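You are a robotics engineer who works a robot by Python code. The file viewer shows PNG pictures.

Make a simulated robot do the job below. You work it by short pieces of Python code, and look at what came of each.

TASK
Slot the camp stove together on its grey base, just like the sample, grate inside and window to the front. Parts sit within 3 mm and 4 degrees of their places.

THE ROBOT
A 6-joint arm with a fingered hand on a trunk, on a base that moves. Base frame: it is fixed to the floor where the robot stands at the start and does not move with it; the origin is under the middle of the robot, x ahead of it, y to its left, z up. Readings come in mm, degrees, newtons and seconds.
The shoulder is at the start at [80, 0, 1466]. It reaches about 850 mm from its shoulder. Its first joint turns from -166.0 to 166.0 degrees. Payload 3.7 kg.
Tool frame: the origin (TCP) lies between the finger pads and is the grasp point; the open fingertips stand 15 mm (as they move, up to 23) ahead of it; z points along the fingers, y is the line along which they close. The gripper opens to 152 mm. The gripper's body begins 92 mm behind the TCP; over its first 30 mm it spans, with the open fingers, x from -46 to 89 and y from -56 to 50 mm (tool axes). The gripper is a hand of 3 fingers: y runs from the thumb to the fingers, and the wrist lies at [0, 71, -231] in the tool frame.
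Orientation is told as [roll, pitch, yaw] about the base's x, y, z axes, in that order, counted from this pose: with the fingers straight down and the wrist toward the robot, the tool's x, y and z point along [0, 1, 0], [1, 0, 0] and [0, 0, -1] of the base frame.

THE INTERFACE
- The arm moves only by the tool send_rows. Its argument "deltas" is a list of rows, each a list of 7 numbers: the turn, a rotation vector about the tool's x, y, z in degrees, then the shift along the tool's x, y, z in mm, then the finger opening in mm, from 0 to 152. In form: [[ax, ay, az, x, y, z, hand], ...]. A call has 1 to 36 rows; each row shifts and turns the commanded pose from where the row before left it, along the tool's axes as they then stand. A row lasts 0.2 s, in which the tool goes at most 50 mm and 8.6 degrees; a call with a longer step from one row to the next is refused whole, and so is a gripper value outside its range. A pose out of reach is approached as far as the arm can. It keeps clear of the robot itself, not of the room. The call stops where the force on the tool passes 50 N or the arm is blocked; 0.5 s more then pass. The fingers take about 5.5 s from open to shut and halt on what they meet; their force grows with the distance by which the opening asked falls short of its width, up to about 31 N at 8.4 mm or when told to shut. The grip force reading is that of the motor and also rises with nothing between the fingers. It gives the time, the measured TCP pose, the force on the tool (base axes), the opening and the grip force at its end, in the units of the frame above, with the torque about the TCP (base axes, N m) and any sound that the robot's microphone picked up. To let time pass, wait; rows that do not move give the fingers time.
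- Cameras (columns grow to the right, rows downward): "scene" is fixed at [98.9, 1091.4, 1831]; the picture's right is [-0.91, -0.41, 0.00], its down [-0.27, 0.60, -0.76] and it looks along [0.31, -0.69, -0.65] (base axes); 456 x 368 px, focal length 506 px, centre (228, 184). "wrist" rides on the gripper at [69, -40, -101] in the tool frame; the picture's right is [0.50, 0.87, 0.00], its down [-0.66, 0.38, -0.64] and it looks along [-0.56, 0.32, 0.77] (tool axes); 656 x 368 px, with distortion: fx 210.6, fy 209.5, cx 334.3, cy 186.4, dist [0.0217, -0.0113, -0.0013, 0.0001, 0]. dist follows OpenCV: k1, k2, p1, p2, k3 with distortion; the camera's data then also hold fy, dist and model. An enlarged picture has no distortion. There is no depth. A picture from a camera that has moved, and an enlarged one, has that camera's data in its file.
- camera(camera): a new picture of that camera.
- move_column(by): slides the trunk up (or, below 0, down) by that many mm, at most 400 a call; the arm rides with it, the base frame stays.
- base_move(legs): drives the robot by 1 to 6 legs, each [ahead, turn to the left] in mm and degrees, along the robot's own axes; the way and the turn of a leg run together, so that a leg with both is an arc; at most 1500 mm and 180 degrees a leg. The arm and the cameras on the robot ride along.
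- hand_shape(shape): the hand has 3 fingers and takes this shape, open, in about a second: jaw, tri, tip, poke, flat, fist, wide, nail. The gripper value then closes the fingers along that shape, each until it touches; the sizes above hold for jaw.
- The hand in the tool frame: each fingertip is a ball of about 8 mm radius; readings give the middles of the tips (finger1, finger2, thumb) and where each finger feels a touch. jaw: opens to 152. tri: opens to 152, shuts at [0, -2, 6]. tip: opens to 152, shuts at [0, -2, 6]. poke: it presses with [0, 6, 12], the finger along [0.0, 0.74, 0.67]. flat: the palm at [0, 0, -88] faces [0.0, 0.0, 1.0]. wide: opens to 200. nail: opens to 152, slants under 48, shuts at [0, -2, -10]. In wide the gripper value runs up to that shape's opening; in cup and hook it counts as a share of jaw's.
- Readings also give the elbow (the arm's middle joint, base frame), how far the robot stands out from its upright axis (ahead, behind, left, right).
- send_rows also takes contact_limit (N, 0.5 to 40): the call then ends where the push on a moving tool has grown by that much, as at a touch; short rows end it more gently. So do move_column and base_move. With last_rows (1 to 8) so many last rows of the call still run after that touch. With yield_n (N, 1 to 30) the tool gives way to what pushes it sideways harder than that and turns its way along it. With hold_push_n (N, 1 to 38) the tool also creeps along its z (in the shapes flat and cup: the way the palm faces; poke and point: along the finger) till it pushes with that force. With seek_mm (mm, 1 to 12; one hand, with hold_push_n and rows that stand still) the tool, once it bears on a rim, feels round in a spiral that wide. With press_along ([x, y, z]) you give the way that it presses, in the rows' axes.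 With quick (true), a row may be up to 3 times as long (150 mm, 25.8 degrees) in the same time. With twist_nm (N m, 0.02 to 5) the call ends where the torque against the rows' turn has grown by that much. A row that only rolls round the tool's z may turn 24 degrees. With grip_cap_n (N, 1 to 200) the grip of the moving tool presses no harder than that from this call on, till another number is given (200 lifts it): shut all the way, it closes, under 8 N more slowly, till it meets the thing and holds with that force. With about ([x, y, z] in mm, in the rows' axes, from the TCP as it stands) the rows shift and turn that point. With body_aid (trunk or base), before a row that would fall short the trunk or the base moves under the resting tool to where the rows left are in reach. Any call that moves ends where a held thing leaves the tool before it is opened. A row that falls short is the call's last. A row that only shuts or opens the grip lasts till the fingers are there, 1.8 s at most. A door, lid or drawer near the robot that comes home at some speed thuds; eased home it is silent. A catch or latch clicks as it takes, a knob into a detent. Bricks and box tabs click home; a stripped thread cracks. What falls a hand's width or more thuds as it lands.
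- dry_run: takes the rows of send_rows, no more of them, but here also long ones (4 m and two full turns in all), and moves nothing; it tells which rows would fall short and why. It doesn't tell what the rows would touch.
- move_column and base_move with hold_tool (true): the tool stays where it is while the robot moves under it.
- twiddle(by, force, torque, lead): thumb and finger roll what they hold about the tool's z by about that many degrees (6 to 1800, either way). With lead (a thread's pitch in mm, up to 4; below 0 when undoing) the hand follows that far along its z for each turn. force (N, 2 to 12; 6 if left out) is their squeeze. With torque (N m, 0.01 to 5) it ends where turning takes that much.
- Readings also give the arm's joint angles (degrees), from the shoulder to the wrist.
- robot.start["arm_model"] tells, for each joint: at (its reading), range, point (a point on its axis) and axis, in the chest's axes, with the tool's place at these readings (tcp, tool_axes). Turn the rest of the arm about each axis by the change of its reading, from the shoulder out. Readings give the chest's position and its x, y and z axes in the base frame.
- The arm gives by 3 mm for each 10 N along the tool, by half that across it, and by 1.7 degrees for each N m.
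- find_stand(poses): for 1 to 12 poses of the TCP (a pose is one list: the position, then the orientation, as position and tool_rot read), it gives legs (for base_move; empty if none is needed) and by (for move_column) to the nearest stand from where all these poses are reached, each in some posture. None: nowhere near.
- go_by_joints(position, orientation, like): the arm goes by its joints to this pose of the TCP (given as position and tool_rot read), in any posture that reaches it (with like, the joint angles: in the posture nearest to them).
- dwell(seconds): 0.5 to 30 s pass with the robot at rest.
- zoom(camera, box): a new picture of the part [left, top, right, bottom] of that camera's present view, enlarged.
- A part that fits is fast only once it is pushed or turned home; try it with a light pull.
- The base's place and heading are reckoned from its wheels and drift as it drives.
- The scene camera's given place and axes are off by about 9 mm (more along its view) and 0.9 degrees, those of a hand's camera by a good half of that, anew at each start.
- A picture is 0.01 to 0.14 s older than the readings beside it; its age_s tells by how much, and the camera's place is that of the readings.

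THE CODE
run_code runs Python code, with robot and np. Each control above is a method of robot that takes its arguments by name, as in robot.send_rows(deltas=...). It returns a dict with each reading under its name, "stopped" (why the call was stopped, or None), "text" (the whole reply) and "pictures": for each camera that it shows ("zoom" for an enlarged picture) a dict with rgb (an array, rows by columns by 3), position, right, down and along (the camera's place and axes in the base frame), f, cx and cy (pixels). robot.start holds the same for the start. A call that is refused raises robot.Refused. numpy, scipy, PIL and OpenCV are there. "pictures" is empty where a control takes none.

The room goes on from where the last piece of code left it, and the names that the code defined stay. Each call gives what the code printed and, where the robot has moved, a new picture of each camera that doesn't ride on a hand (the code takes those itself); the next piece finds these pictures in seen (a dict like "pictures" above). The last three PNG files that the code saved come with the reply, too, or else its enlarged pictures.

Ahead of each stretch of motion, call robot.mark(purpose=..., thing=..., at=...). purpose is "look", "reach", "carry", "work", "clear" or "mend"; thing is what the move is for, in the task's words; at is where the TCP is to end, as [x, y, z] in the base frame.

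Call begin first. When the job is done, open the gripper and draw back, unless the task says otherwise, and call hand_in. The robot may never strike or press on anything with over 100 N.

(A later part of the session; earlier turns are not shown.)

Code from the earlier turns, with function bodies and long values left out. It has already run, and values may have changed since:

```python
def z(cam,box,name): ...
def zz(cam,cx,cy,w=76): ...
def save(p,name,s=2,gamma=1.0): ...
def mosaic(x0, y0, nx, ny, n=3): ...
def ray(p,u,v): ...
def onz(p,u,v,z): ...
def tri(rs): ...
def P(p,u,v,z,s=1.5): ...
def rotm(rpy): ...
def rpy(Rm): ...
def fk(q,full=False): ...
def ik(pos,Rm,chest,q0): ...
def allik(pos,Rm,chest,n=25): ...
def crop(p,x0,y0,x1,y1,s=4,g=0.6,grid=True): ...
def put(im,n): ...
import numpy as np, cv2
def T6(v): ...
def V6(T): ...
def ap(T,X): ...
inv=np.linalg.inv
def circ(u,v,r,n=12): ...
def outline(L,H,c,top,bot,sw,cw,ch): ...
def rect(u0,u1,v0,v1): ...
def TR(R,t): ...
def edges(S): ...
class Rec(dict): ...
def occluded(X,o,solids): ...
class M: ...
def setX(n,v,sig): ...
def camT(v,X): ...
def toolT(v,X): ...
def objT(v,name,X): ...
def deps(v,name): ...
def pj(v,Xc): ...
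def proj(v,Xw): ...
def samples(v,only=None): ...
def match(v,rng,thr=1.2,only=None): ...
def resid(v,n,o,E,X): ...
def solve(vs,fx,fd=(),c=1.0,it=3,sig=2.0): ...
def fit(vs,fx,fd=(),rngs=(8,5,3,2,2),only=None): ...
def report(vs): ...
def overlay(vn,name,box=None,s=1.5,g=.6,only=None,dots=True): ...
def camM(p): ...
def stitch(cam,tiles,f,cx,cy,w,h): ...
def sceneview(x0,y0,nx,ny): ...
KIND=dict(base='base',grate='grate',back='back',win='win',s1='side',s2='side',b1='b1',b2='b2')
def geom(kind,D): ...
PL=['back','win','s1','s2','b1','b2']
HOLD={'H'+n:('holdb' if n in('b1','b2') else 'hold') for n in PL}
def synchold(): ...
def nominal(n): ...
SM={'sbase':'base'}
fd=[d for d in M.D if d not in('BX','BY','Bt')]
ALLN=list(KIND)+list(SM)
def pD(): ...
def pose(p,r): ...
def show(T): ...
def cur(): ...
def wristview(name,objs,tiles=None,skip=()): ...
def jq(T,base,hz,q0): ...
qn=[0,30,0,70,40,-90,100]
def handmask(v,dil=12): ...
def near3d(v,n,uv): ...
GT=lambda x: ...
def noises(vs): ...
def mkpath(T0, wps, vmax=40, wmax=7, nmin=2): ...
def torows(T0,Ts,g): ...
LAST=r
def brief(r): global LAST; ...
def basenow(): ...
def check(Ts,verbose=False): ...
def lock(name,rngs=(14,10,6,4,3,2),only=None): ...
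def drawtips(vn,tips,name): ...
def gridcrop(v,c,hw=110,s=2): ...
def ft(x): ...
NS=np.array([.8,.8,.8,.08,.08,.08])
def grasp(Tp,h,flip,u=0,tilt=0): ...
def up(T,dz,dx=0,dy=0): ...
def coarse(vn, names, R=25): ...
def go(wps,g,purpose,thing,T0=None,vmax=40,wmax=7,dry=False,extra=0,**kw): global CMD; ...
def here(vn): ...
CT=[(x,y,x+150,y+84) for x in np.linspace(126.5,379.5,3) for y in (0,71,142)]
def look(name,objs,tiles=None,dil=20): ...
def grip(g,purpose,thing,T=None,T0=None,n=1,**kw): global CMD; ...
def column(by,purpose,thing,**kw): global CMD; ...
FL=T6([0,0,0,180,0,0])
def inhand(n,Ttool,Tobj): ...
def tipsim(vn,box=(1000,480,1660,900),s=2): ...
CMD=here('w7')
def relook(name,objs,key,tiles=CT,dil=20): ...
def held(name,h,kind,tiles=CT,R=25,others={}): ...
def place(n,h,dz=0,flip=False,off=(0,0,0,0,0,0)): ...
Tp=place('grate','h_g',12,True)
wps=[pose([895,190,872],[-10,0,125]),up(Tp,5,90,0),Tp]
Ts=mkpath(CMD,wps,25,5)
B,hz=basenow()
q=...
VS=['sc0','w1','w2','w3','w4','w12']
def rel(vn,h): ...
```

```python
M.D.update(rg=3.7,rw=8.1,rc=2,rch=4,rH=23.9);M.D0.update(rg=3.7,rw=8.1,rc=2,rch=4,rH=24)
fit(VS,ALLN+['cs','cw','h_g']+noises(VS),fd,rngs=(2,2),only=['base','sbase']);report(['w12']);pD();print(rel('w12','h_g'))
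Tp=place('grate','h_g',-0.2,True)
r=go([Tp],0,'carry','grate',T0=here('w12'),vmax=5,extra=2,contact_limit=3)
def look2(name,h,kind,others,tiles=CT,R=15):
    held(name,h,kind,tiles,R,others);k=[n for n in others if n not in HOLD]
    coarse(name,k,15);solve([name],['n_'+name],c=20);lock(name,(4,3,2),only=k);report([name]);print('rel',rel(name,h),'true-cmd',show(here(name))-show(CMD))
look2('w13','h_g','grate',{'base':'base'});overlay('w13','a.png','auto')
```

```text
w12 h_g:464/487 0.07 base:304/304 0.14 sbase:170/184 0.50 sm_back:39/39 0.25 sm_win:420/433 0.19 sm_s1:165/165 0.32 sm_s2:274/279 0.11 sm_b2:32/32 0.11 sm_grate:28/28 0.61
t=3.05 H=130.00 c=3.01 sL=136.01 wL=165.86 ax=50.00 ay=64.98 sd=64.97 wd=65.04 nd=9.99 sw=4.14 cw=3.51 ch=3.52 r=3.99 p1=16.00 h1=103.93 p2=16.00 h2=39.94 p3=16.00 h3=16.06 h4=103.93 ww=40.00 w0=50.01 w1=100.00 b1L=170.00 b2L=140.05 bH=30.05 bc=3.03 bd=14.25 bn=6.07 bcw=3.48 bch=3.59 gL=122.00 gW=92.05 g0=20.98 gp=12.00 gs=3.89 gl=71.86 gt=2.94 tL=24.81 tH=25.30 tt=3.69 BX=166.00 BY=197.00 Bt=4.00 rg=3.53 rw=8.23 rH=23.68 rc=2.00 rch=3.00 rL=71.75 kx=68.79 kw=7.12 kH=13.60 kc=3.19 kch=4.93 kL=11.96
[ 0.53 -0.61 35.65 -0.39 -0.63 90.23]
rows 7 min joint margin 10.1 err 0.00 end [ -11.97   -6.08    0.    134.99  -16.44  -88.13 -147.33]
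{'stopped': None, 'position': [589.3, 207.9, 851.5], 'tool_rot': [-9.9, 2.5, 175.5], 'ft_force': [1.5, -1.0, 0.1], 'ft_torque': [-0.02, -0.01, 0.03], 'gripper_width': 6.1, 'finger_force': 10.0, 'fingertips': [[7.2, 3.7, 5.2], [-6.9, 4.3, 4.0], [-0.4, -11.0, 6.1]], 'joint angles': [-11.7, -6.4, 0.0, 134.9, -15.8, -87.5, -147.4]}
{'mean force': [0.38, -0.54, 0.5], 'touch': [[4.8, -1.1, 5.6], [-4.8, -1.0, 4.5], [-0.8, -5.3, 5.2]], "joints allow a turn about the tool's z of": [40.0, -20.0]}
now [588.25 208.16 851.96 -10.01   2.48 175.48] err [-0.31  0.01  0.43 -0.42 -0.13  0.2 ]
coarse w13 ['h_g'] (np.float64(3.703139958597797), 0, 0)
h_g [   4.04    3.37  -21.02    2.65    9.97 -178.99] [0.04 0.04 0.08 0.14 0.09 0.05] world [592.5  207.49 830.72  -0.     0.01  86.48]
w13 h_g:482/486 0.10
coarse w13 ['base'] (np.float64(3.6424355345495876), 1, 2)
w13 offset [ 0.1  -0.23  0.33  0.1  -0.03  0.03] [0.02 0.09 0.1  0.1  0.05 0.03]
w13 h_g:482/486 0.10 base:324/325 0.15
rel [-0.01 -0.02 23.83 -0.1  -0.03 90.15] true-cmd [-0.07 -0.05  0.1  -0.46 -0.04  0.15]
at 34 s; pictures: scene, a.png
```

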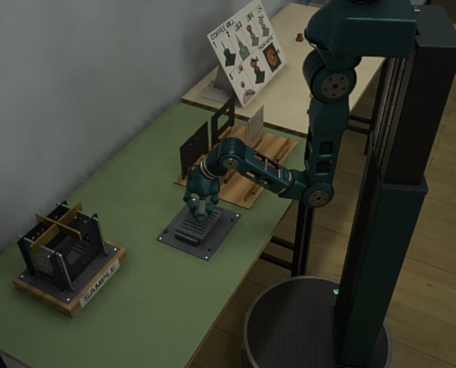

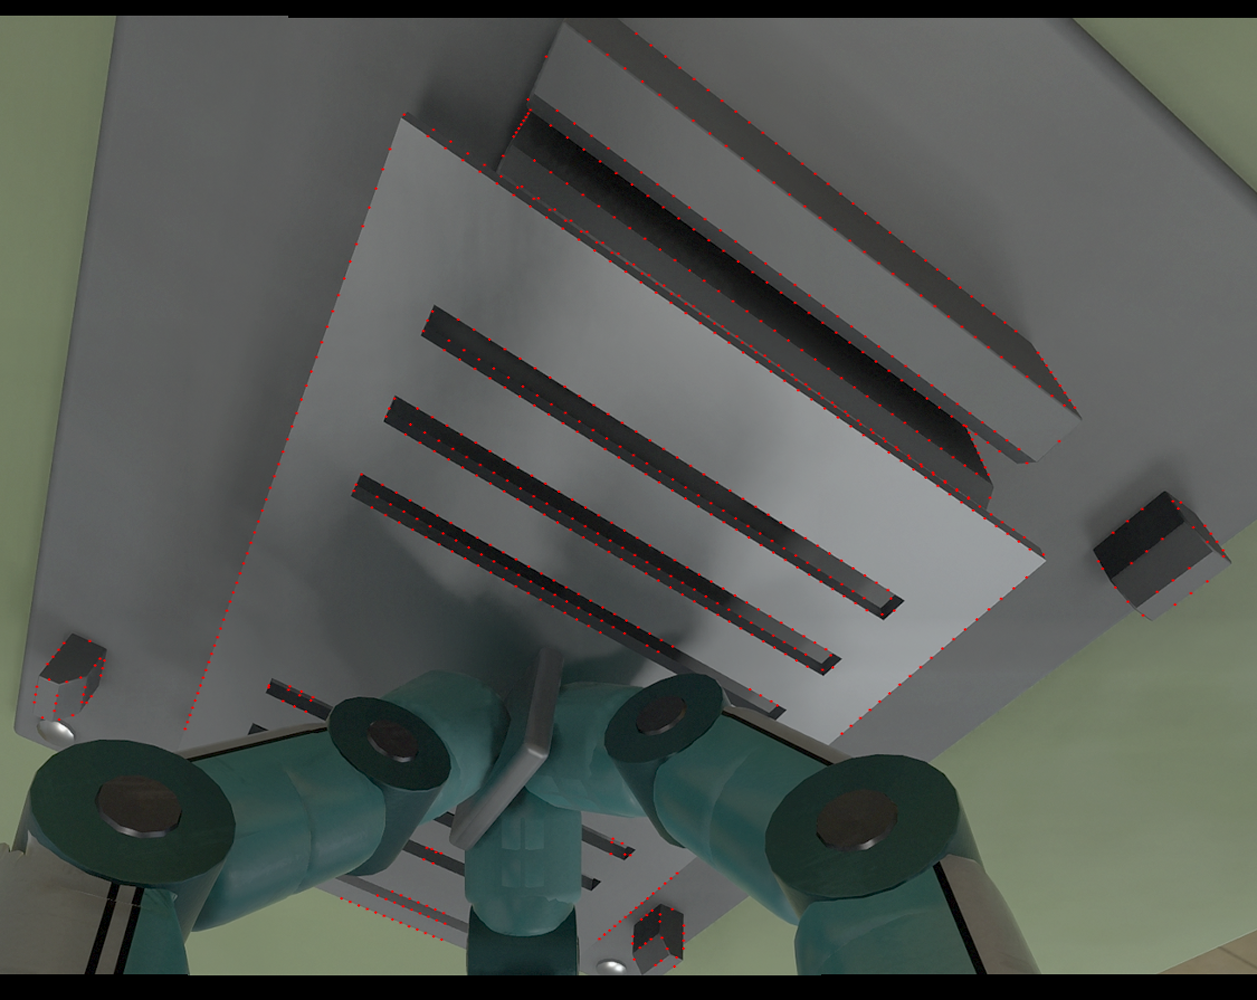

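```python
r=grip(16,'clear','grate',n=2)
r=column(1466-LAST['chest position'][2],'clear','grate')
setX('on_grate',nominal('grate'),[3,3,.3,.1,.1,3])
sv=sceneview(155,195,1,1);sv['objs']={'base':'base','on_grate':'grate'};M.views['sc2']=sv
fit(['sc2'],['on_grate'],rngs=(4,3,2));print(M.X['on_grate']);report(['sc2']);overlay('sc2','a.png','auto')
```

```text
{'stopped': None, 'position': [589.2, 207.8, 851.5], 'tool_rot': [-9.8, 2.1, 175.5], 'ft_force': [0.4, -0.8, 0.5], 'ft_torque': [0.02, 0.0, 0.02], 'gripper_width': 14.7, 'finger_force': 0.1, 'fingertips': [[13.1, 8.2, 5.6], [-13.2, 8.2, 6.2], [0.5, -15.6, 5.4]], 'joint angles': [-11.6, -6.0, 0.0, 134.7, -15.7, -88.2, -147.6]}
{'mean force': [-0.28, 0.01, 0.35], 'touch': [[13.9, 2.1, 14.6], None, None], "joints allow a turn about the tool's z of": [40.0, -20.0]}
{'stopped': None, 'position': [588.4, 207.7, 1032.9], 'tool_rot': [-9.7, 1.9, 175.5], 'ft_force': [-0.2, 0.6, -0.4], 'ft_torque': [0.04, -0.03, 0.02], 'gripper_width': 15.1, 'finger_force': 0.1, 'fingertips': [[13.8, 7.8, 6.3], [-13.2, 8.2, 6.2], [0.4, -16.1, 7.2]], 'joint angles': [-11.6, -6.2, 0.0, 134.5, -15.7, -87.9, -147.5]}
[ 0.49 -0.01 -1.96 -0.17 -0.58  0.2 ]
[  0.38   0.02  23.71   0.02   0.01 -89.82]
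sc2 base:407/444 0.17 on_grate:964/965 0.28
at 38 s; pictures: scene, a.png
```

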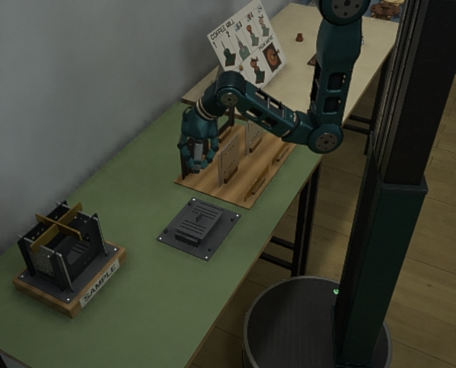

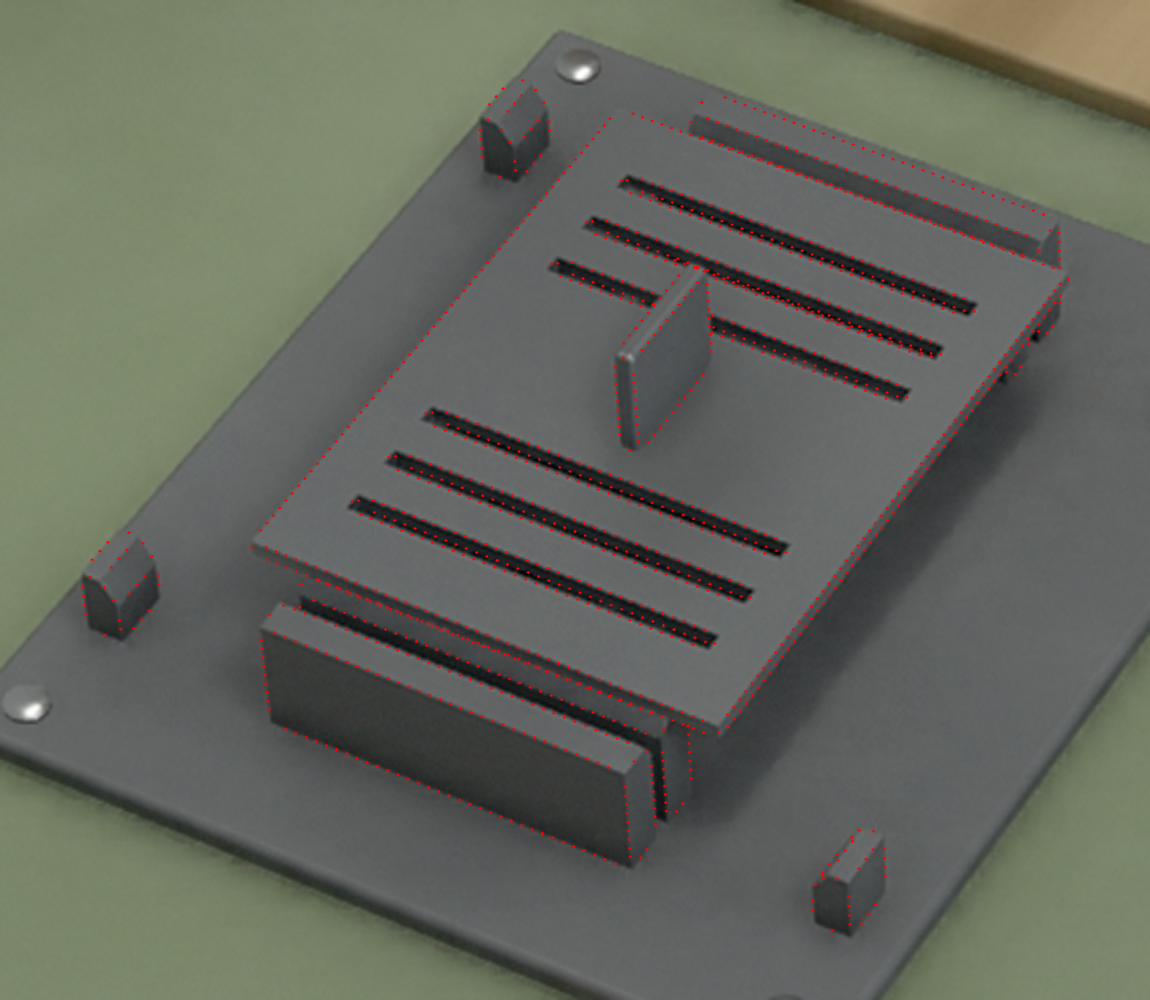

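```python
def grasp(Tp,h,flip,u=0,tilt=0):
    F=np.diag([-1,1,-1.]) if flip else np.diag([1,-1,-1.])
    return Tp@TR(F,[u,0,h])@T6([0,0,0,0,tilt,0])@T6([0,4.0,-6,0,0,0])
synchold()
Tg=grasp(T6(M.X['s1']),112,False);print(show(Tg))
Tpre=up(Tg,70);B,hz=basenow();q1,e=jq(Tpre,B,hz,qn);print(q1,e)
q0=np.array(LAST['joint angles']);Bm=T6([B[0],B[1],hz,0,0,B[2]])
for s in np.linspace(0,1,11):
    p,Rm,pts=fk(q0+(q1-q0)*s,True);T=Bm@TR(Rm,p);print(T[:3,3],T[:3,2],'wrist',ap(Bm,pts[5]),'elbow',ap(Bm,pts[3]))
```

```text
[603.51 -28.67 926.3   -0.     0.   176.31]
[ 39.72  -6.63   0.   127.2   11.42 -82.1  164.64] 1.149613850005123e-12
[ 587.45  207.76 1033.94] [ 0.05  0.17 -0.99] wrist [ 506.15  175.2  1258.66] elbow [ 309.18   62.08 1123.99]
[ 612.04  236.9  1048.56] [ 0.15  0.49 -0.86] wrist [ 516.8   157.94 1255.58] elbow [ 308.87   62.14 1123.99]
[ 655.9   241.96 1077.03] [ 0.4   0.67 -0.63] wrist [ 525.87  139.66 1252.49] elbow [ 308.55   62.25 1123.99]
[ 705.18  213.03 1107.78] [ 0.69  0.61 -0.4 ] wrist [ 533.27  120.5  1249.36] elbow [ 308.24   62.42 1123.99]
[ 743.06  152.36 1128.71] [ 0.91  0.34 -0.23] wrist [ 538.9   100.62 1246.22] elbow [ 307.93   62.63 1124.  ]
[ 756.31   73.84 1131.23] [ 0.98 -0.05 -0.18] wrist [ 542.72   80.19 1243.06] elbow [ 307.65   62.89 1124.  ]
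[ 740.51   -1.91 1113.17] [ 0.86 -0.42 -0.28] wrist [ 544.64   59.38 1239.87] elbow [ 307.39   63.2  1124.  ]
[ 701.94  -55.19 1079.56] [ 0.6  -0.63 -0.49] wrist [ 544.65   38.36 1236.66] elbow [ 307.16   63.55 1124.  ]
[ 655.32  -74.55 1040.94] [ 0.29 -0.61 -0.73] wrist [ 542.72   17.32 1233.44] elbow [ 306.96   63.94 1124.01]
[ 618.08  -61.19 1009.79] [ 0.06 -0.37 -0.93] wrist [ 538.85   -3.55 1230.19] elbow [ 306.81   64.38 1124.01]
[603.51 -28.67 996.3 ] [ 0.  0. -1.] wrist [ 533.05  -24.09 1226.92] elbow [ 306.71   64.84 1124.01]
at 38 s; pictures: none, as the robot has not moved
```

```python
robot.mark(purpose='reach',thing='side plate',at=[float(x) for x in Tpre[:3,3]])
r=robot.go_by_joints(position=[float(x) for x in Tpre[:3,3]],orientation=[float(x) for x in rpy(Tpre[:3,:3])],like=[float(x) for x in q1]);brief(r);CMD=Tpre;print(show(cur())-show(CMD))
ROOM={'base':'base','on_grate':'grate',**{n:KIND[n] for n in PL},**HOLD,**SM}
relook('w14',ROOM,['s1','base','b1'],None);overlay('w14','a.png',None,.55)
```

```text
{'stopped': None, 'position': [604.4, -27.7, 995.9], 'tool_rot': [-0.1, -0.2, 176.3], 'ft_force': [-0.1, -0.4, 0.1], 'ft_torque': [-0.02, -0.02, 0.01], 'gripper_width': 15.1, 'finger_force': 0.1, 'fingertips': [[13.8, 7.8, 6.3], [-14.3, 7.6, 6.9], [0.4, -16.1, 7.2]], 'joint angles': [39.7, -6.6, 0.0, 127.3, 11.3, -82.3, 164.7]}
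[-1.67 -1.69  0.24 -0.19 -0.31 -0.03]
coarse w14 ['s1', 'base'] (np.float64(2.9651250870849992), 10, -4)
w14 offset [-1.9  -1.25 -0.3   0.27  0.05  0.05] [0.07 0.07 0.22 0.04 0.04 0.04]
true-cmd [-0.3   0.12  0.55 -0.14 -0.04 -0.08]
at 45 s; pictures: scene, a.png
```

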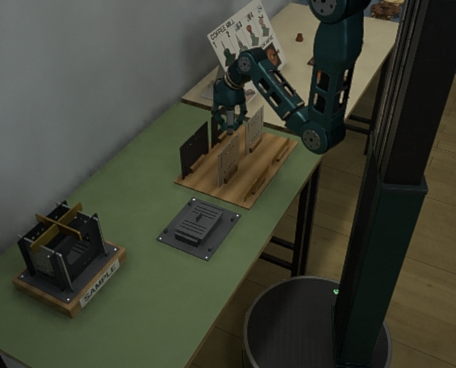

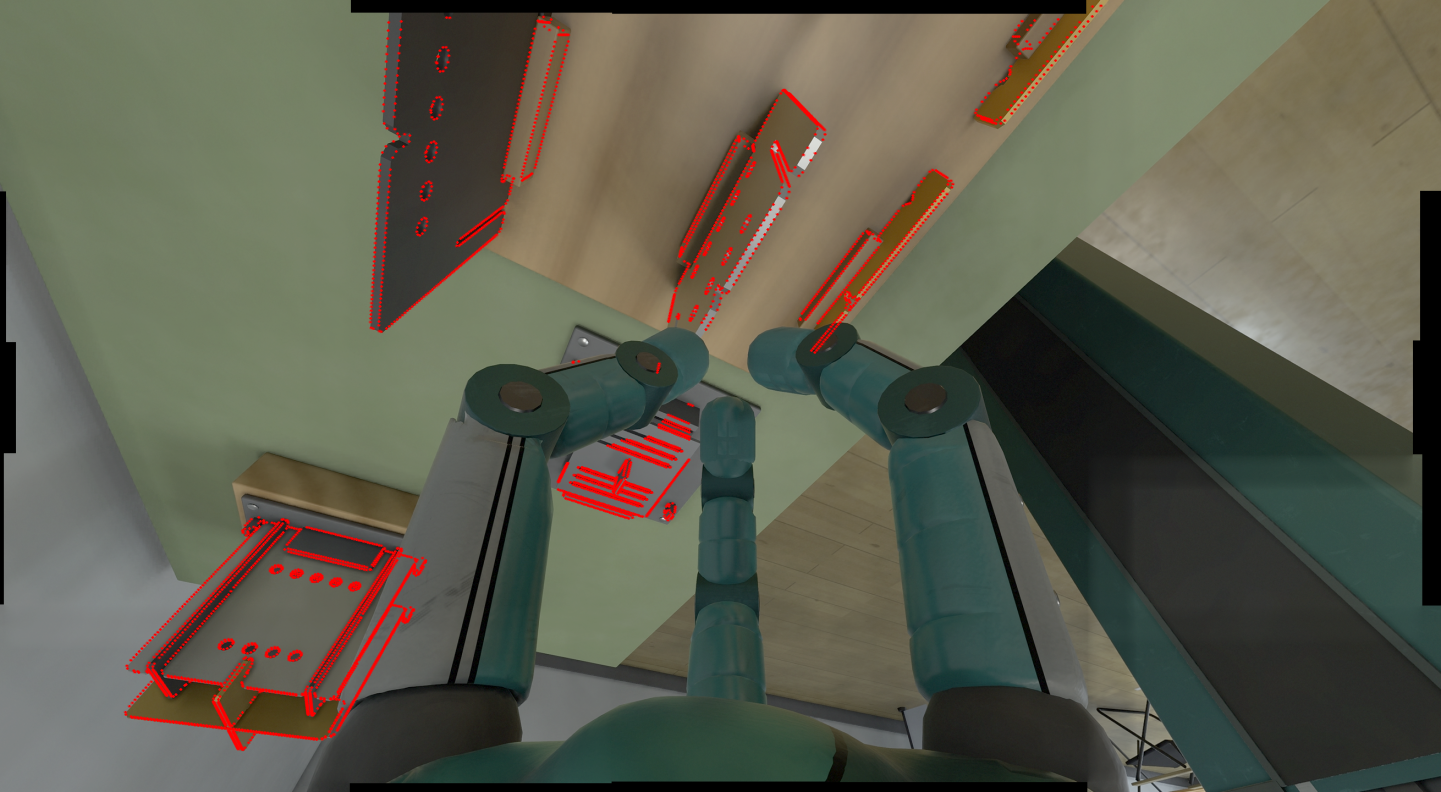

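```python
def handmask(v,dil=12):
    im=cv2.GaussianBlur(v['rgb'].astype(np.float32),(0,0),2)+2
    m=((im[...,1]>im[...,0]*1.4)&(im[...,2]>im[...,0]*1.3)).astype(np.uint8)
    m=cv2.morphologyEx(m,cv2.MORPH_OPEN,np.ones((7,7)))
    m=cv2.morphologyEx(m,cv2.MORPH_CLOSE,np.ones((25,25)))
    if v['cam']=='wrist':
        for poly in ([(440,415),(560,415),(500,700),(350,700)],[(920,410),(990,410),(1092,700),(990,700)],[(350,690),(1092,690),(1140,800),(310,800)],[(490,375),(640,345),(675,360),(670,385),(560,420),(495,415)],[(785,345),(835,335),(950,385),(945,420),(870,420),(785,365)]):
            cv2.fillPoly(m,[(np.array(poly)/.55).astype(np.int32)],1)
    if 'mask0' not in v: v['mask0']=v['mask'].copy()
    v['mask']=v['mask0']&(cv2.dilate(m,cv2.getStructuringElement(cv2.MORPH_ELLIPSE,(2*dil+1,2*dil+1)))==0)
def look(name,objs,tiles=None,dil=10):
    w=wristview(name,objs,tiles);w['raw']=w['tool'].copy();Tr=pose(LAST['position'],LAST['tool_rot'])
    w['tool']=w['raw']@T6(V6(inv(w['raw'])@Tr)/2)
    M.Xsig['n_'+name]=NS;handmask(w,dil);w['rd']=LAST;w['cmd']=CMD;return w
NS=np.array([1,1,1,.12,.12,.12]);handmask(M.views['w14'],10)
VS=['sc0','w1','w2','w3','w4','w12','w14']
for n in noises(VS): M.Xsig[n]=NS
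fit(VS,ALLN+['cs','cw','h_g','on_grate']+noises(VS),fd,rngs=(3,2,2));report(['w14']);pD()
for n in ['base','on_grate']+PL+['cs','cw']+noises(VS): print(n,M.X[n],M.sd[n])
synchold()
Tg=grasp(T6(M.X['s1']),112,False);print(show(Tg),show(here('w14')))
r=go([Tg],26,'reach','side plate',T0=here('w14'),vmax=20)
relook('w15',{'s1':'side','Hs1':'hold'},['s1']);overlay('w15','a.png','auto')
```

```text
w14 base:173/173 0.18 on_grate:774/777 0.19 back:319/328 0.11 s1:428/449 0.10 b1:137/143 0.10 b2:15/84 0.78 sbase:153/153 0.26 sm_back:198/233 0.20 sm_win:186/186 0.09 sm_s1:13/15 0.77 sm_s2:397/411 0.17 sm_b1:191/191 0.09 sm_b2:151/152 0.50 sm_grate:40/40 0.25
t=3.05 H=130.01 c=3.02 sL=135.98 wL=165.85 ax=50.00 ay=64.98 sd=64.98 wd=65.03 nd=10.02 sw=4.15 cw=3.52 ch=3.53 r=3.99 p1=16.00 h1=103.92 p2=16.00 h2=39.94 p3=16.00 h3=16.04 h4=103.94 ww=40.00 w0=50.01 w1=100.00 b1L=169.95 b2L=140.01 bH=30.02 bc=3.02 bd=14.79 bn=6.07 bcw=3.48 bch=3.55 gL=122.03 gW=92.05 g0=20.99 gp=12.00 gs=3.89 gl=71.87 gt=2.96 tL=24.84 tH=25.35 tt=3.67 BX=166.00 BY=197.00 Bt=4.00 rg=3.53 rw=8.25 rH=23.64 rc=2.00 rch=3.00 rL=71.78 kx=68.80 kw=7.10 kH=13.59 kc=3.19 kch=4.95 kL=11.98
base [592.98 207.08 806.5   -0.     0.    -3.8 ] [0.76 0.47 0.59 0.02 0.02 0.13]
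on_grate [  0.31   0.03  23.71  -0.01   0.05 -89.74] [0.14 0.32 0.26 0.09 0.07 0.16]
back [727.4  -32.27 808.06   0.02   0.01 -93.78] [0.46 0.49 0.59 0.04 0.04 0.13]
win [ 715.18 -216.81  808.18    1.34    0.01  -93.78] [0.56 0.48 0.59 0.05 0.04 0.13]
s1 [607.34 -29.28 808.19  -0.01   0.01 -93.78] [0.46 0.46 0.59 0.04 0.04 0.13]
s2 [ 595.5  -208.87  808.15    0.02    0.    -93.79] [0.56 0.47 0.61 0.06 0.04 0.14]
b1 [507.96 -17.71 808.12   0.05  -0.   -93.79] [0.49 0.56 0.61 0.3  0.05 0.15]
b2 [ 496.16 -203.56  807.08    0.13   -0.    -93.77] [0.58 0.65 0.69 0.58 0.05 0.18]
cs [  7.63  -7.34 -16.88  -0.08  -0.69   0.11] [2.97 0.88 0.64 0.03 0.1  0.08]
cw [ 1.12 -1.11 -5.35  0.4  -0.04 -0.02] [0.27 0.36 0.36 0.05 0.1  0.1 ]
n_w1 [ 0.32 -0.22 -0.12 -0.03 -0.01 -0.04] [0.66 0.57 0.45 0.06 0.06 0.06]
n_w2 [ 0.19 -0.92 -0.01 -0.13 -0.1  -0.01] [0.52 0.46 0.43 0.06 0.06 0.05]
n_w3 [-0.05 -0.76  1.37  0.03  0.02 -0.08] [0.48 0.54 0.46 0.06 0.06 0.05]
n_w4 [-0.43 -0.13 -0.32 -0.01 -0.02  0.02] [0.47 0.53 0.44 0.06 0.07 0.05]
n_w12 [ 0.18  0.73 -0.36 -0.01  0.08 -0.04] [0.52 0.6  0.44 0.06 0.06 0.05]
n_w14 [-1.6  -0.92 -0.32  0.09  0.08  0.11] [0.5  0.55 0.42 0.06 0.05 0.05]
[603.36 -29.05 926.19  -0.01  -0.01 176.22] [602.87 -28.83 996.87  -0.11  -0.22 176.17]
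rows 6 min joint margin 7.5 err 0.00 end [ 39.77  -9.8    0.   114.37  12.34 -66.45 161.27]
{'stopped': None, 'position': [603.2, -29.1, 925.0], 'tool_rot': [0.2, 0.2, 176.3], 'ft_force': [0.2, -0.8, 0.3], 'ft_torque': [0.03, -0.02, -0.01], 'gripper_width': 26.1, 'finger_force': 0.0, 'fingertips': [[17.8, 10.3, 5.8], [-17.6, 11.0, 6.4], [-0.7, -21.8, 5.8]], 'joint angles': [39.7, -10.0, 0.0, 114.3, 12.3, -65.9, 161.1]}
{"joints allow a turn about the tool's z of": [0.0, -80.0]}
now [603.99 -28.34 925.96   0.12   0.27 176.23] err [ 0.62  0.7  -0.23  0.14  0.28  0.02]
coarse w15 ['s1'] (np.float64(3.1590214379610697), -1, 3)
w15 offset [ 0.46 -0.15 -0.27 -0.02 -0.07  0.02] [0.05 0.06 0.18 0.05 0.04 0.04]
true-cmd [ 0.35 -0.15 -0.44  0.1   0.23  0.03]
at 46 s; pictures: scene, a.png
```

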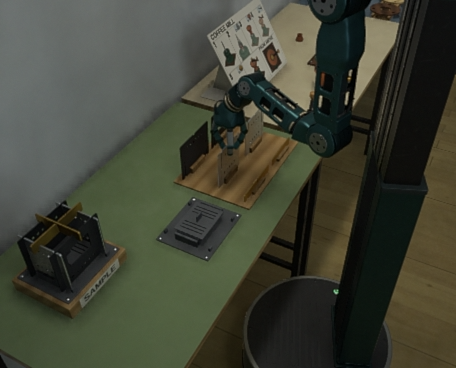

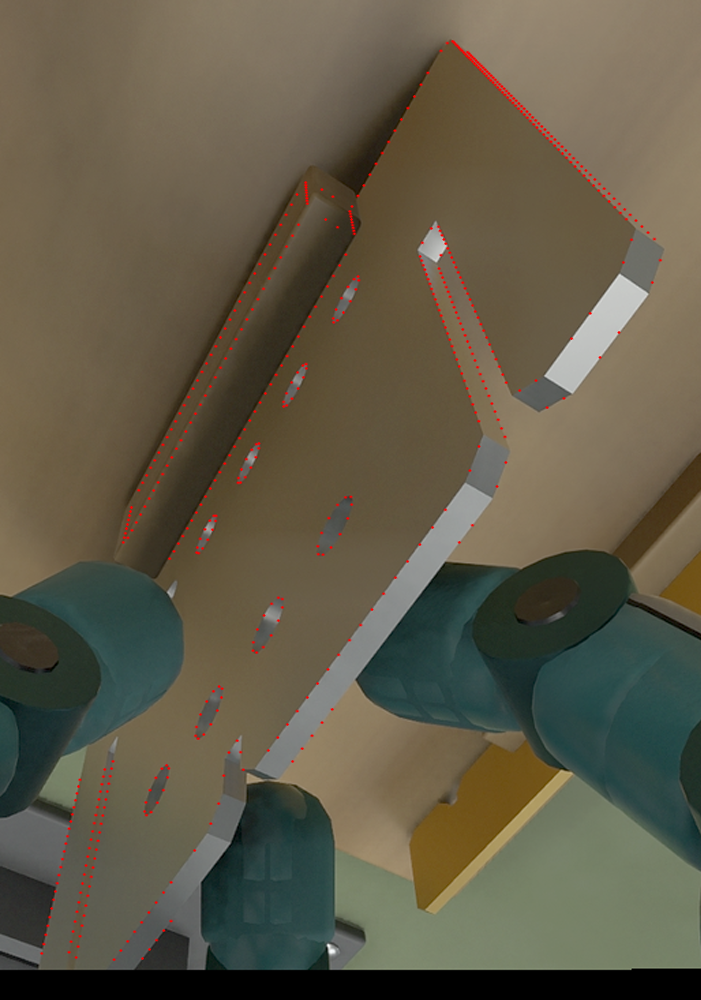

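```python
r=grip(0,'reach','side plate',n=3,grip_cap_n=12)
inhand('h_s1',here('w15'),T6(M.X['s1']));print(M.X['h_s1'])
held('w16','h_s1','side',R=15)
r=go([up(CMD,12)],0,'carry','side plate',vmax=8,extra=2)
held('w17','h_s1','side',R=15);overlay('w17','a.png','auto')
```

```text
{'stopped': None, 'position': [603.2, -29.0, 925.0], 'tool_rot': [0.2, 0.2, 176.3], 'ft_force': [-0.5, -0.2, 1.1], 'ft_torque': [-0.01, 0.04, -0.02], 'gripper_width': 2.9, 'finger_force': 11.7, 'fingertips': [[5.6, 3.5, 5.3], [-6.1, 2.9, 5.8], [-0.2, -11.1, 6.0]], 'joint angles': [39.7, -10.0, 0.0, 114.3, 12.3, -65.9, 161.1]}
{'mean force': [0.0, 0.09, 0.03], 'touch': [None, None, [-0.7, -6.5, 5.4]], "joints allow a turn about the tool's z of": [0.0, -80.0]}
[  -0.33    3.17 -117.57   -0.23    0.1    -0.03]
coarse w16 ['h_s1'] (np.float64(2.3180141006124355), -5, -5)
h_s1 [  -0.21    2.99 -117.67   -0.87    0.11   -0.04] [0.06 0.08 0.23 0.05 0.04 0.05] world [607.12 -28.98 807.81  -0.61  -0.05 -93.77]
w16 h_s1:370/442 0.10
rows 6 min joint margin 10.1 err 0.00 end [ 39.8   -9.5    0.   116.75  12.12 -69.07 161.86]
{'stopped': None, 'position': [604.3, -28.8, 936.9], 'tool_rot': [0.2, 0.2, 176.3], 'ft_force': [0.0, -1.0, -1.2], 'ft_torque': [-0.01, -0.01, 0.03], 'gripper_width': 2.2, 'finger_force': 12.1, 'fingertips': [[5.6, 3.5, 5.3], [-6.1, 2.9, 5.8], [-0.2, -11.1, 6.0]], 'joint angles': [39.7, -9.7, 0.0, 116.8, 12.1, -68.5, 161.8]}
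{'mean force': [0.49, 0.22, -2.21], 'touch': [None, None, [0.0, -6.0, 6.0]], "joints allow a turn about the tool's z of": [0.0, -80.0]}
now [603.72 -28.73 937.7    0.06   0.33 176.22] err [ 0.36  0.31 -0.49  0.07  0.34  0.  ]
coarse w17 ['h_s1'] (np.float64(2.534019377746952), 0, 5)
h_s1 [  -1.71    2.39 -117.91   -1.16    0.89   -0.06] [0.09 0.08 0.24 0.05 0.05 0.05] world [607.03 -27.51 819.39  -0.9    0.76 -93.8 ]
w17 h_s1:416/437 0.24
at 50 s; pictures: scene, a.png
```

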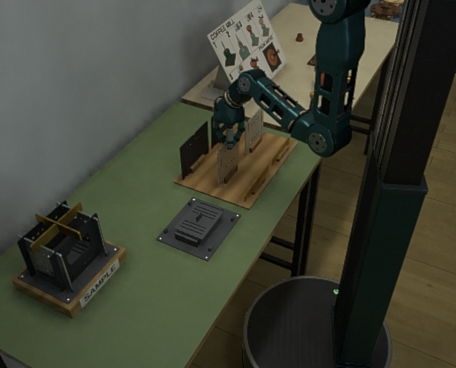

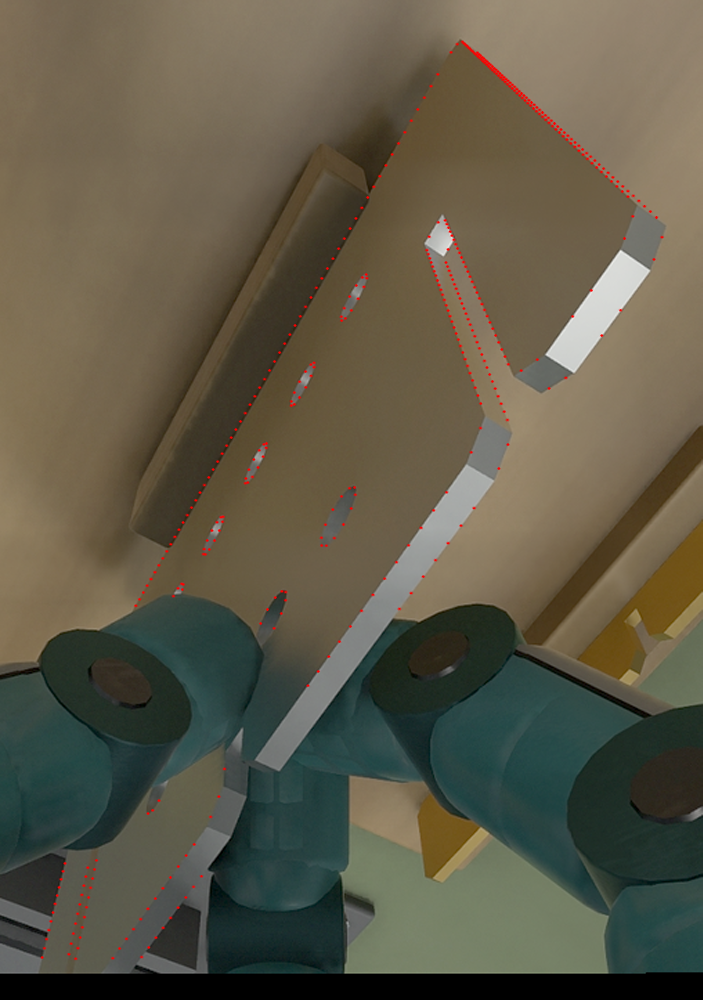

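```python
r=robot.dwell(seconds=2);brief(r);print(r['t'])
held('w18','h_s1','side',R=15,others={'Hs1':'hold'});overlay('w18','a.png','auto')
for n in('w16','w17'):
    M.views[n]['objs']['Hs1']='hold';x=M.X['h_s1'].copy();fit([n],['h_s1'],rngs=(8,5,3,2,2));print(n,M.X['h_s1']);report([n]);M.X['h_s1']=x
put(tipsim('w18'),'b.png')
```

```text
{'stopped': None, 'position': [604.3, -28.9, 936.8], 'tool_rot': [0.2, 0.2, 176.3], 'ft_force': [-0.5, -0.3, -2.0], 'ft_torque': [-0.03, -0.02, -0.03], 'gripper_width': 2.2, 'finger_force': 11.8, 'fingertips': [[5.6, 3.5, 5.3], [-6.1, 2.9, 5.8], [-0.2, -11.1, 6.0]], 'joint angles': [39.7, -9.7, 0.0, 116.7, 12.1, -68.5, 161.7]}
{'mean force': [0.23, 0.1, -2.2], 'touch': [None, None, [-0.4, -5.6, 6.3]]}
51.5
coarse w18 ['h_s1'] (np.float64(3.3945596739291113), 0, 1)
h_s1 [  -1.66    2.44 -118.     -1.13    0.85   -0.07] [0.09 0.08 0.24 0.05 0.05 0.05] world [607.09 -27.63 819.26  -0.86   0.72 -93.81]
w18 h_s1:383/400 0.17
w16 [  -0.21    2.99 -117.66   -0.87    0.11   -0.04]
w16 h_s1:373/400 0.09
w17 [  -1.63    2.46 -117.93   -1.12    0.85   -0.06]
w17 h_s1:367/398 0.14
at 52 s; pictures: scene, a.png, b.png
```

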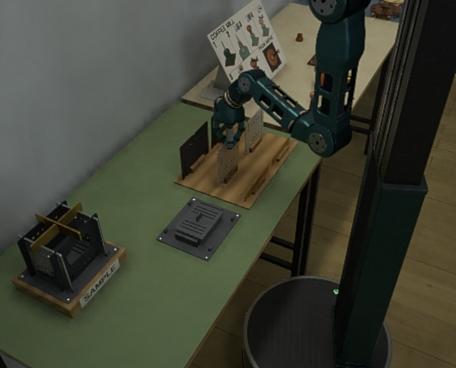

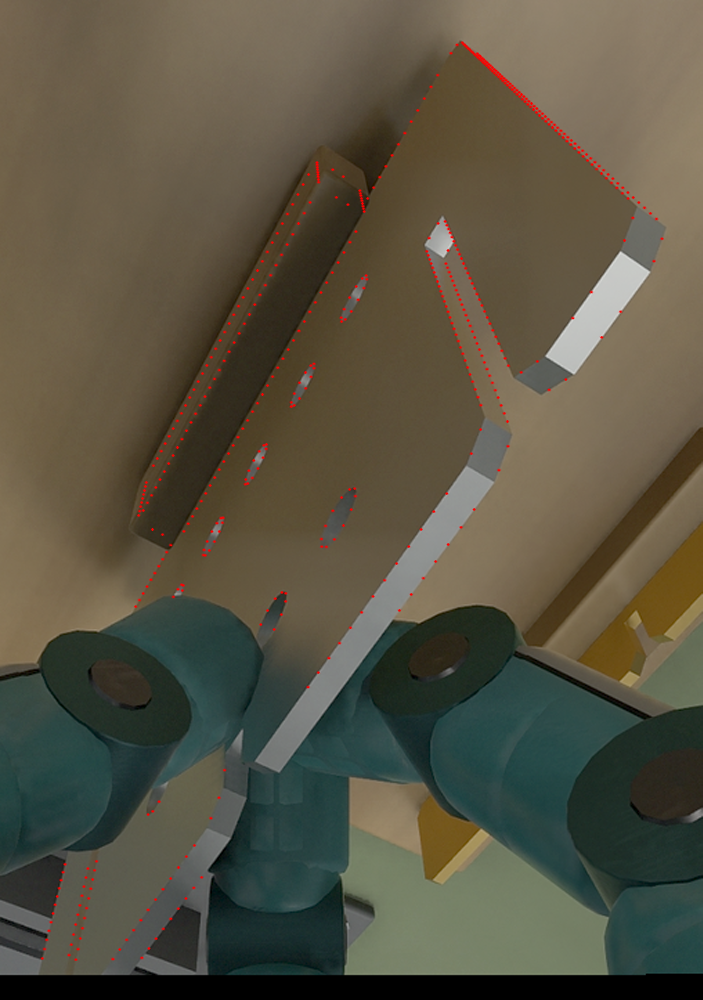

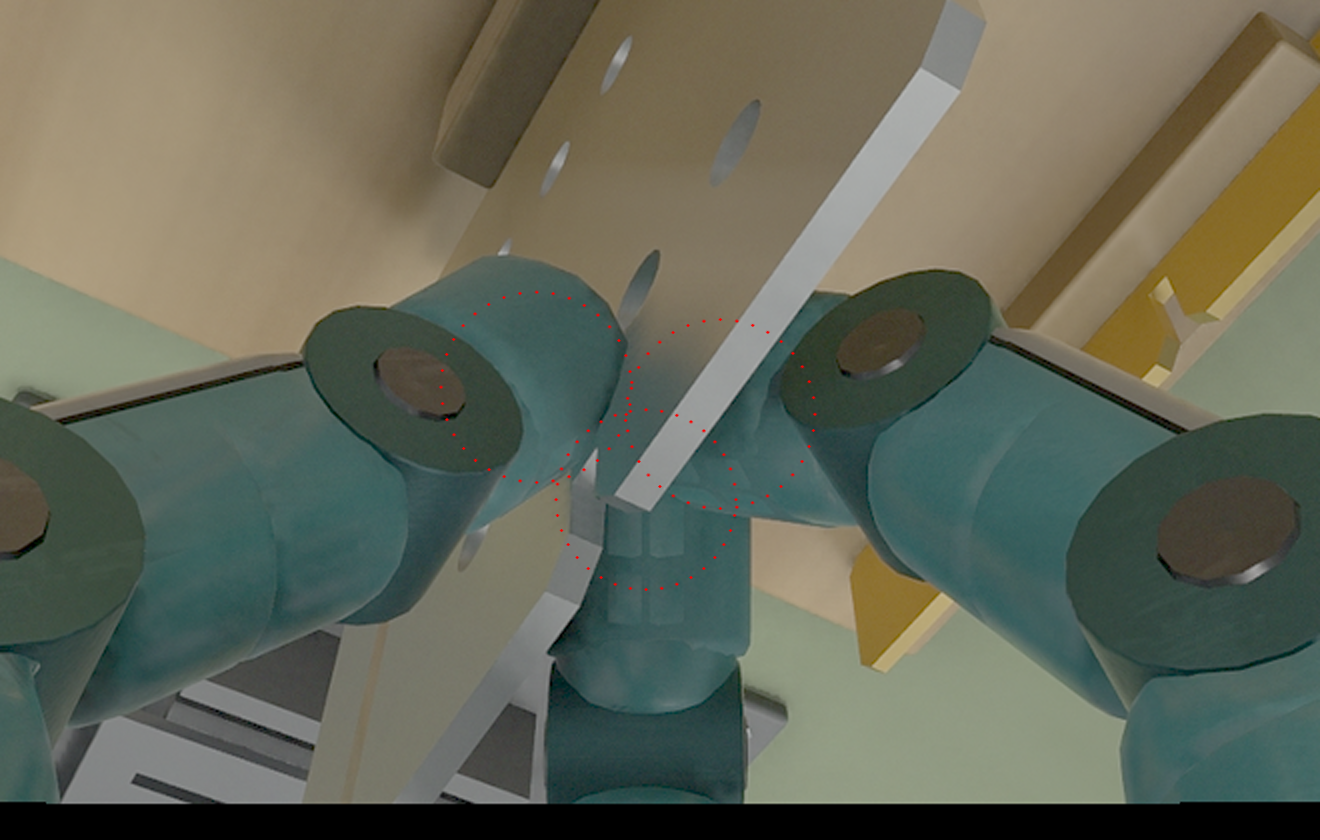

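```python
r=go([up(CMD,30)],0,'carry','side plate',vmax=10,extra=2)
held('w19','h_s1','side',R=25);overlay('w19','a.png','auto')
```

```text
rows 8 min joint margin 8.7 err 0.00 end [ 39.79  -8.37   0.   122.36  11.68 -75.67 163.32]
{'stopped': None, 'position': [603.8, -28.2, 966.5], 'tool_rot': [0.2, 0.2, 176.3], 'ft_force': [-0.3, 0.0, -2.9], 'ft_torque': [0.0, -0.02, -0.01], 'gripper_width': 2.2, 'finger_force': 12.0, 'fingertips': [[5.6, 3.5, 5.3], [-6.1, 2.9, 5.8], [-0.2, -11.1, 6.0]], 'joint angles': [39.5, -8.6, 0.0, 122.4, 11.5, -75.1, 163.3]}
{'mean force': [0.07, -0.08, -2.06], 'touch': [None, None, [0.0, -5.6, 5.7]], "joints allow a turn about the tool's z of": [0.0, -70.0]}
now [604.12 -28.27 967.57   0.08   0.33 176.21] err [ 0.76  0.78 -0.62  0.1   0.34 -0.01]
coarse w19 ['h_s1'] (np.float64(2.739618268295054), 1, -1)
h_s1 [  -1.37    0.71 -118.27   -1.99    0.69   -0.32] [0.1  0.27 0.34 0.15 0.06 0.05] world [605.29 -27.24 848.77  -1.72   0.55 -94.06]
w19 h_s1:336/437 0.23
at 53 s; pictures: scene, a.png
```

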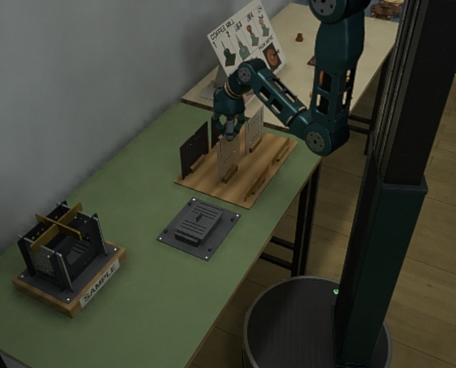

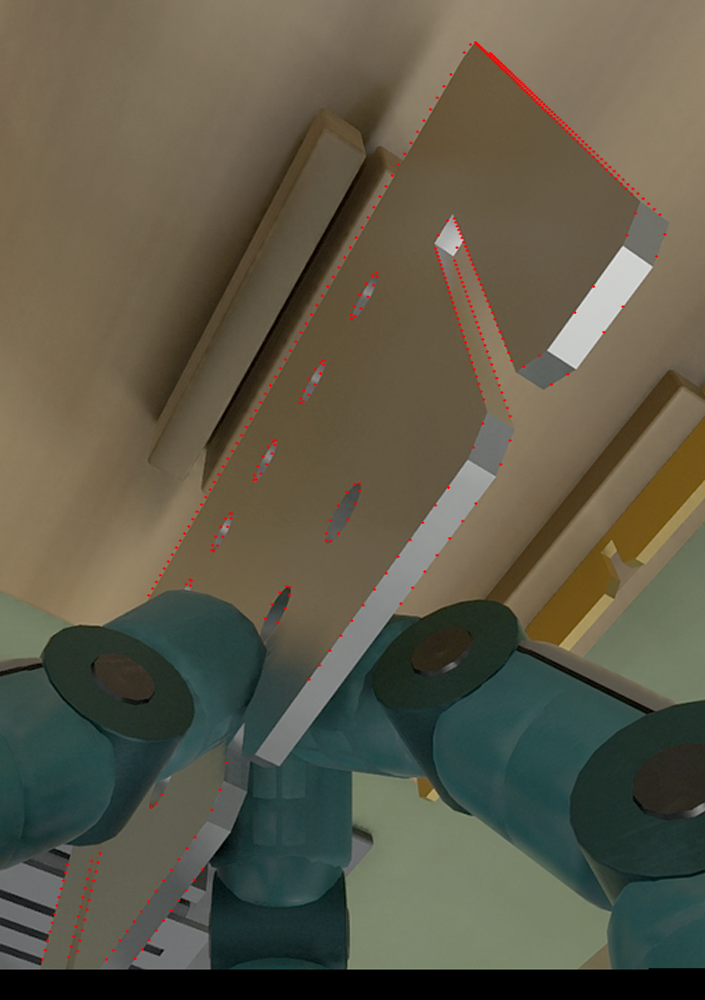

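```python
def swing(vn,h,Rr=6,Rp=3):
    v=M.views[vn];s=samples(v,[h])[h];E=edges(geom(v['objs'][h],M.D))[0];x=E[s['ei'],0]*(1-s['fr'][:,None])+E[s['ei'],1]*s['fr'][:,None];nn=s['n']
    g=cv2.GaussianBlur((255*(v['rgb']/255.)**.6).astype(np.float32),(0,0),1.5);gx=cv2.Sobel(g,-1,1,0)/8;gy=cv2.Sobel(g,-1,0,1)/8;hh,ww=g.shape[:2]
    C=inv(camT(v,M.X))@toolT(v,M.X)@FL;Pv=T6([0,4.5,-6,0,0,0]);H0=T6(M.X[h]);res=[]
    for a in np.arange(-Rr,Rr+.01,.25):
        for b in np.arange(-Rp,Rp+.01,.25):
            for c in(-.5,0,.5):
                Hn=Pv@T6([0,0,0,a,b,c])@inv(Pv)@H0;uv=pj(v,ap(C@Hn,x));i=np.clip(uv[:,1].astype(int),0,hh-1);j=np.clip(uv[:,0].astype(int),0,ww-1)
                res.append((np.minimum(np.abs(gx[i,j]*nn[:,:1]+gy[i,j]*nn[:,1:]).mean(1),3).mean(),a,b,c,V6(Hn)))
    res.sort(key=lambda r:-r[0]);best=None;tried=[]
    for r in res[:200]:
        if any(abs(r[1]-t[0])<.7 and abs(r[2]-t[1])<.7 for t in tried): continue
        tried.append(r[1:3]);M.X[h]=r[4].copy();fit([vn],[h],rngs=(6,4,2,2),only=[h]);o=v['obs'][h];sc=(np.abs(resid(v,h,o,E,M.X))<.6).sum()/o['tot']
        if best is None or sc>best[0]: best=(sc,M.X[h].copy())
        if len(tried)>=4: break
    M.X[h]=best[1];fit([vn],[h],rngs=(2,),only=[h]);print(h,'inl %.2f'%best[0],M.X[h],M.sd[h],'world',V6(objT(v,h,M.X)))
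def held(name,h,kind,tiles=CT,R=25,others={}):
    look(name,{h:kind,**others},tiles);swing(name,h);report([name])
swing('w19','h_s1');overlay('w19','a.png','auto')
```

```text
h_s1 inl 0.85 [  -1.42    0.39 -117.85   -2.2     0.74   -0.31] [0.08 0.06 0.23 0.04 0.05 0.04] world [604.97 -27.16 849.18  -1.93   0.6  -94.06]
at 53 s; pictures: a.png
```

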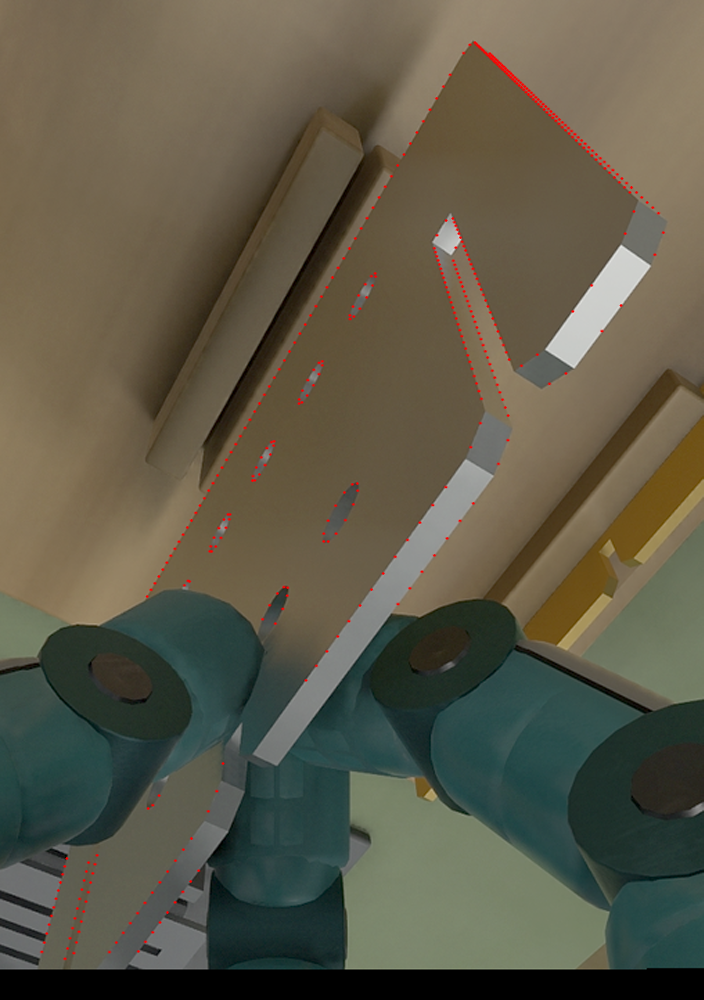

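```python
Tp=place('s1','h_s1',35);print(show(Tp))
wps=[pose([603,40,1005],200),pose([595,220,1005],-97),up(Tp,45),Tp]
def partpath(wps,h,T0=None,vmax=25,wmax=6):
    for T in mkpath(T0 if T0 is not None else CMD,wps,vmax,wmax): print(V6(T@FL@T6(M.X[h])))
partpath(wps,'h_s1')
r=go(wps,0,'carry','side plate',vmax=25,wmax=6,extra=2)
def look2(name,h,kind,others,tiles=CT,R=15):
    held(name,h,kind,tiles,R,others);k=[n for n in others if n not in HOLD]
    coarse(name,k,15);solve([name],['n_'+name],c=20);lock(name,(4,3,2),only=k);report([name]);print('rel',rel(name,h),'true-cmd',show(here(name))-show(CMD))
ST={'base':'base','on_grate':'grate'}
look2('w20','h_s1','side',ST);overlay('w20','a.png','auto')
```

```text
[596.87 267.04 959.25   0.75   2.19 -93.49]
[603.76 -22.06 853.22  -2.2    0.75 -92.18]
[603.56 -10.94 858.54  -2.2    0.75 -88.36]
[603.19   5.68 865.47  -2.2    0.75 -82.62]
[602.73  22.26 871.26  -2.2    0.75 -76.88]
[602.2   38.79 876.01  -2.2    0.74 -71.14]
[601.6   55.28 879.81  -2.2    0.74 -65.4 ]
[600.94  71.74 882.76  -2.2    0.74 -59.66]
[600.23  88.15 884.9   -2.2    0.74 -53.92]
[599.46 104.53 886.31  -2.2    0.74 -48.18]
[598.66 120.88 887.03  -2.2    0.74 -42.44]
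[597.82 137.22 887.15  -2.2    0.74 -36.7 ]
[597.03 153.85 887.14  -2.18   0.73 -30.96]
[596.31 170.99 887.13  -2.13   0.72 -25.22]
[595.69 188.89 887.1   -2.04   0.69 -19.48]
[595.21 208.11 887.05  -1.89   0.64 -13.74]
[595.03 230.52 886.94  -1.56   0.52  -8.04]
[596.2  255.78 884.73  -0.69   0.23  -4.9 ]
[597.12 269.4  865.24  -0.11   0.04  -3.97]
[597.27 271.69 849.46  -0.01   0.    -3.81]
[597.29 271.91 841.49  -0.     0.    -3.8 ]
rows 22 min joint margin 9.6 err 0.00 end [ -5.94   2.1    0.   108.58  36.19 -87.78 123.57]
{'stopped': None, 'position': [597.1, 267.7, 957.2], 'tool_rot': [1.0, 2.1, -93.4], 'ft_force': [-0.4, -0.5, -1.5], 'ft_torque': [0.01, -0.01, -0.02], 'gripper_width': 2.4, 'finger_force': 11.9, 'fingertips': [[5.6, 3.5, 5.3], [-6.1, 2.9, 5.8], [-0.2, -11.1, 6.0]], 'joint angles': [-6.2, 1.9, 0.0, 108.7, 36.0, -87.5, 123.4]}
{'mean force': [0.06, -0.32, -2.1], 'touch': [None, None, [0.1, -5.6, 6.5]], "joints allow a turn about the tool's z of": [40.0, -40.0]}
now [595.97 268.39 958.55   0.93   2.16 -93.46] err [-0.9   1.35 -0.7   0.18 -0.03  0.03]
h_s1 inl 0.95 [  -2.15   -3.17 -117.71   -4.04    1.1    -0.44] [0.07 0.07 0.24 0.04 0.05 0.04] world [596.44 269.25 840.11  -1.9    0.15  -3.86]
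w20 h_s1:417/431 0.12
coarse w20 ['base', 'on_grate'] (np.float64(3.4035487933507453), -4, 2)
w20 offset [ 1.2   0.25 -0.99 -0.05  0.03 -0.05] [0.36 0.26 0.26 0.12 0.15 0.05]
w20 h_s1:417/431 0.12 base:374/390 0.25 on_grate:330/347 0.23
rel [ 0.59 61.88 34.61 -1.95  0.11 -0.01] true-cmd [ 0.83  0.66 -0.38  0.25 -0.12  0.11]
at 58 s; pictures: scene, a.png
```

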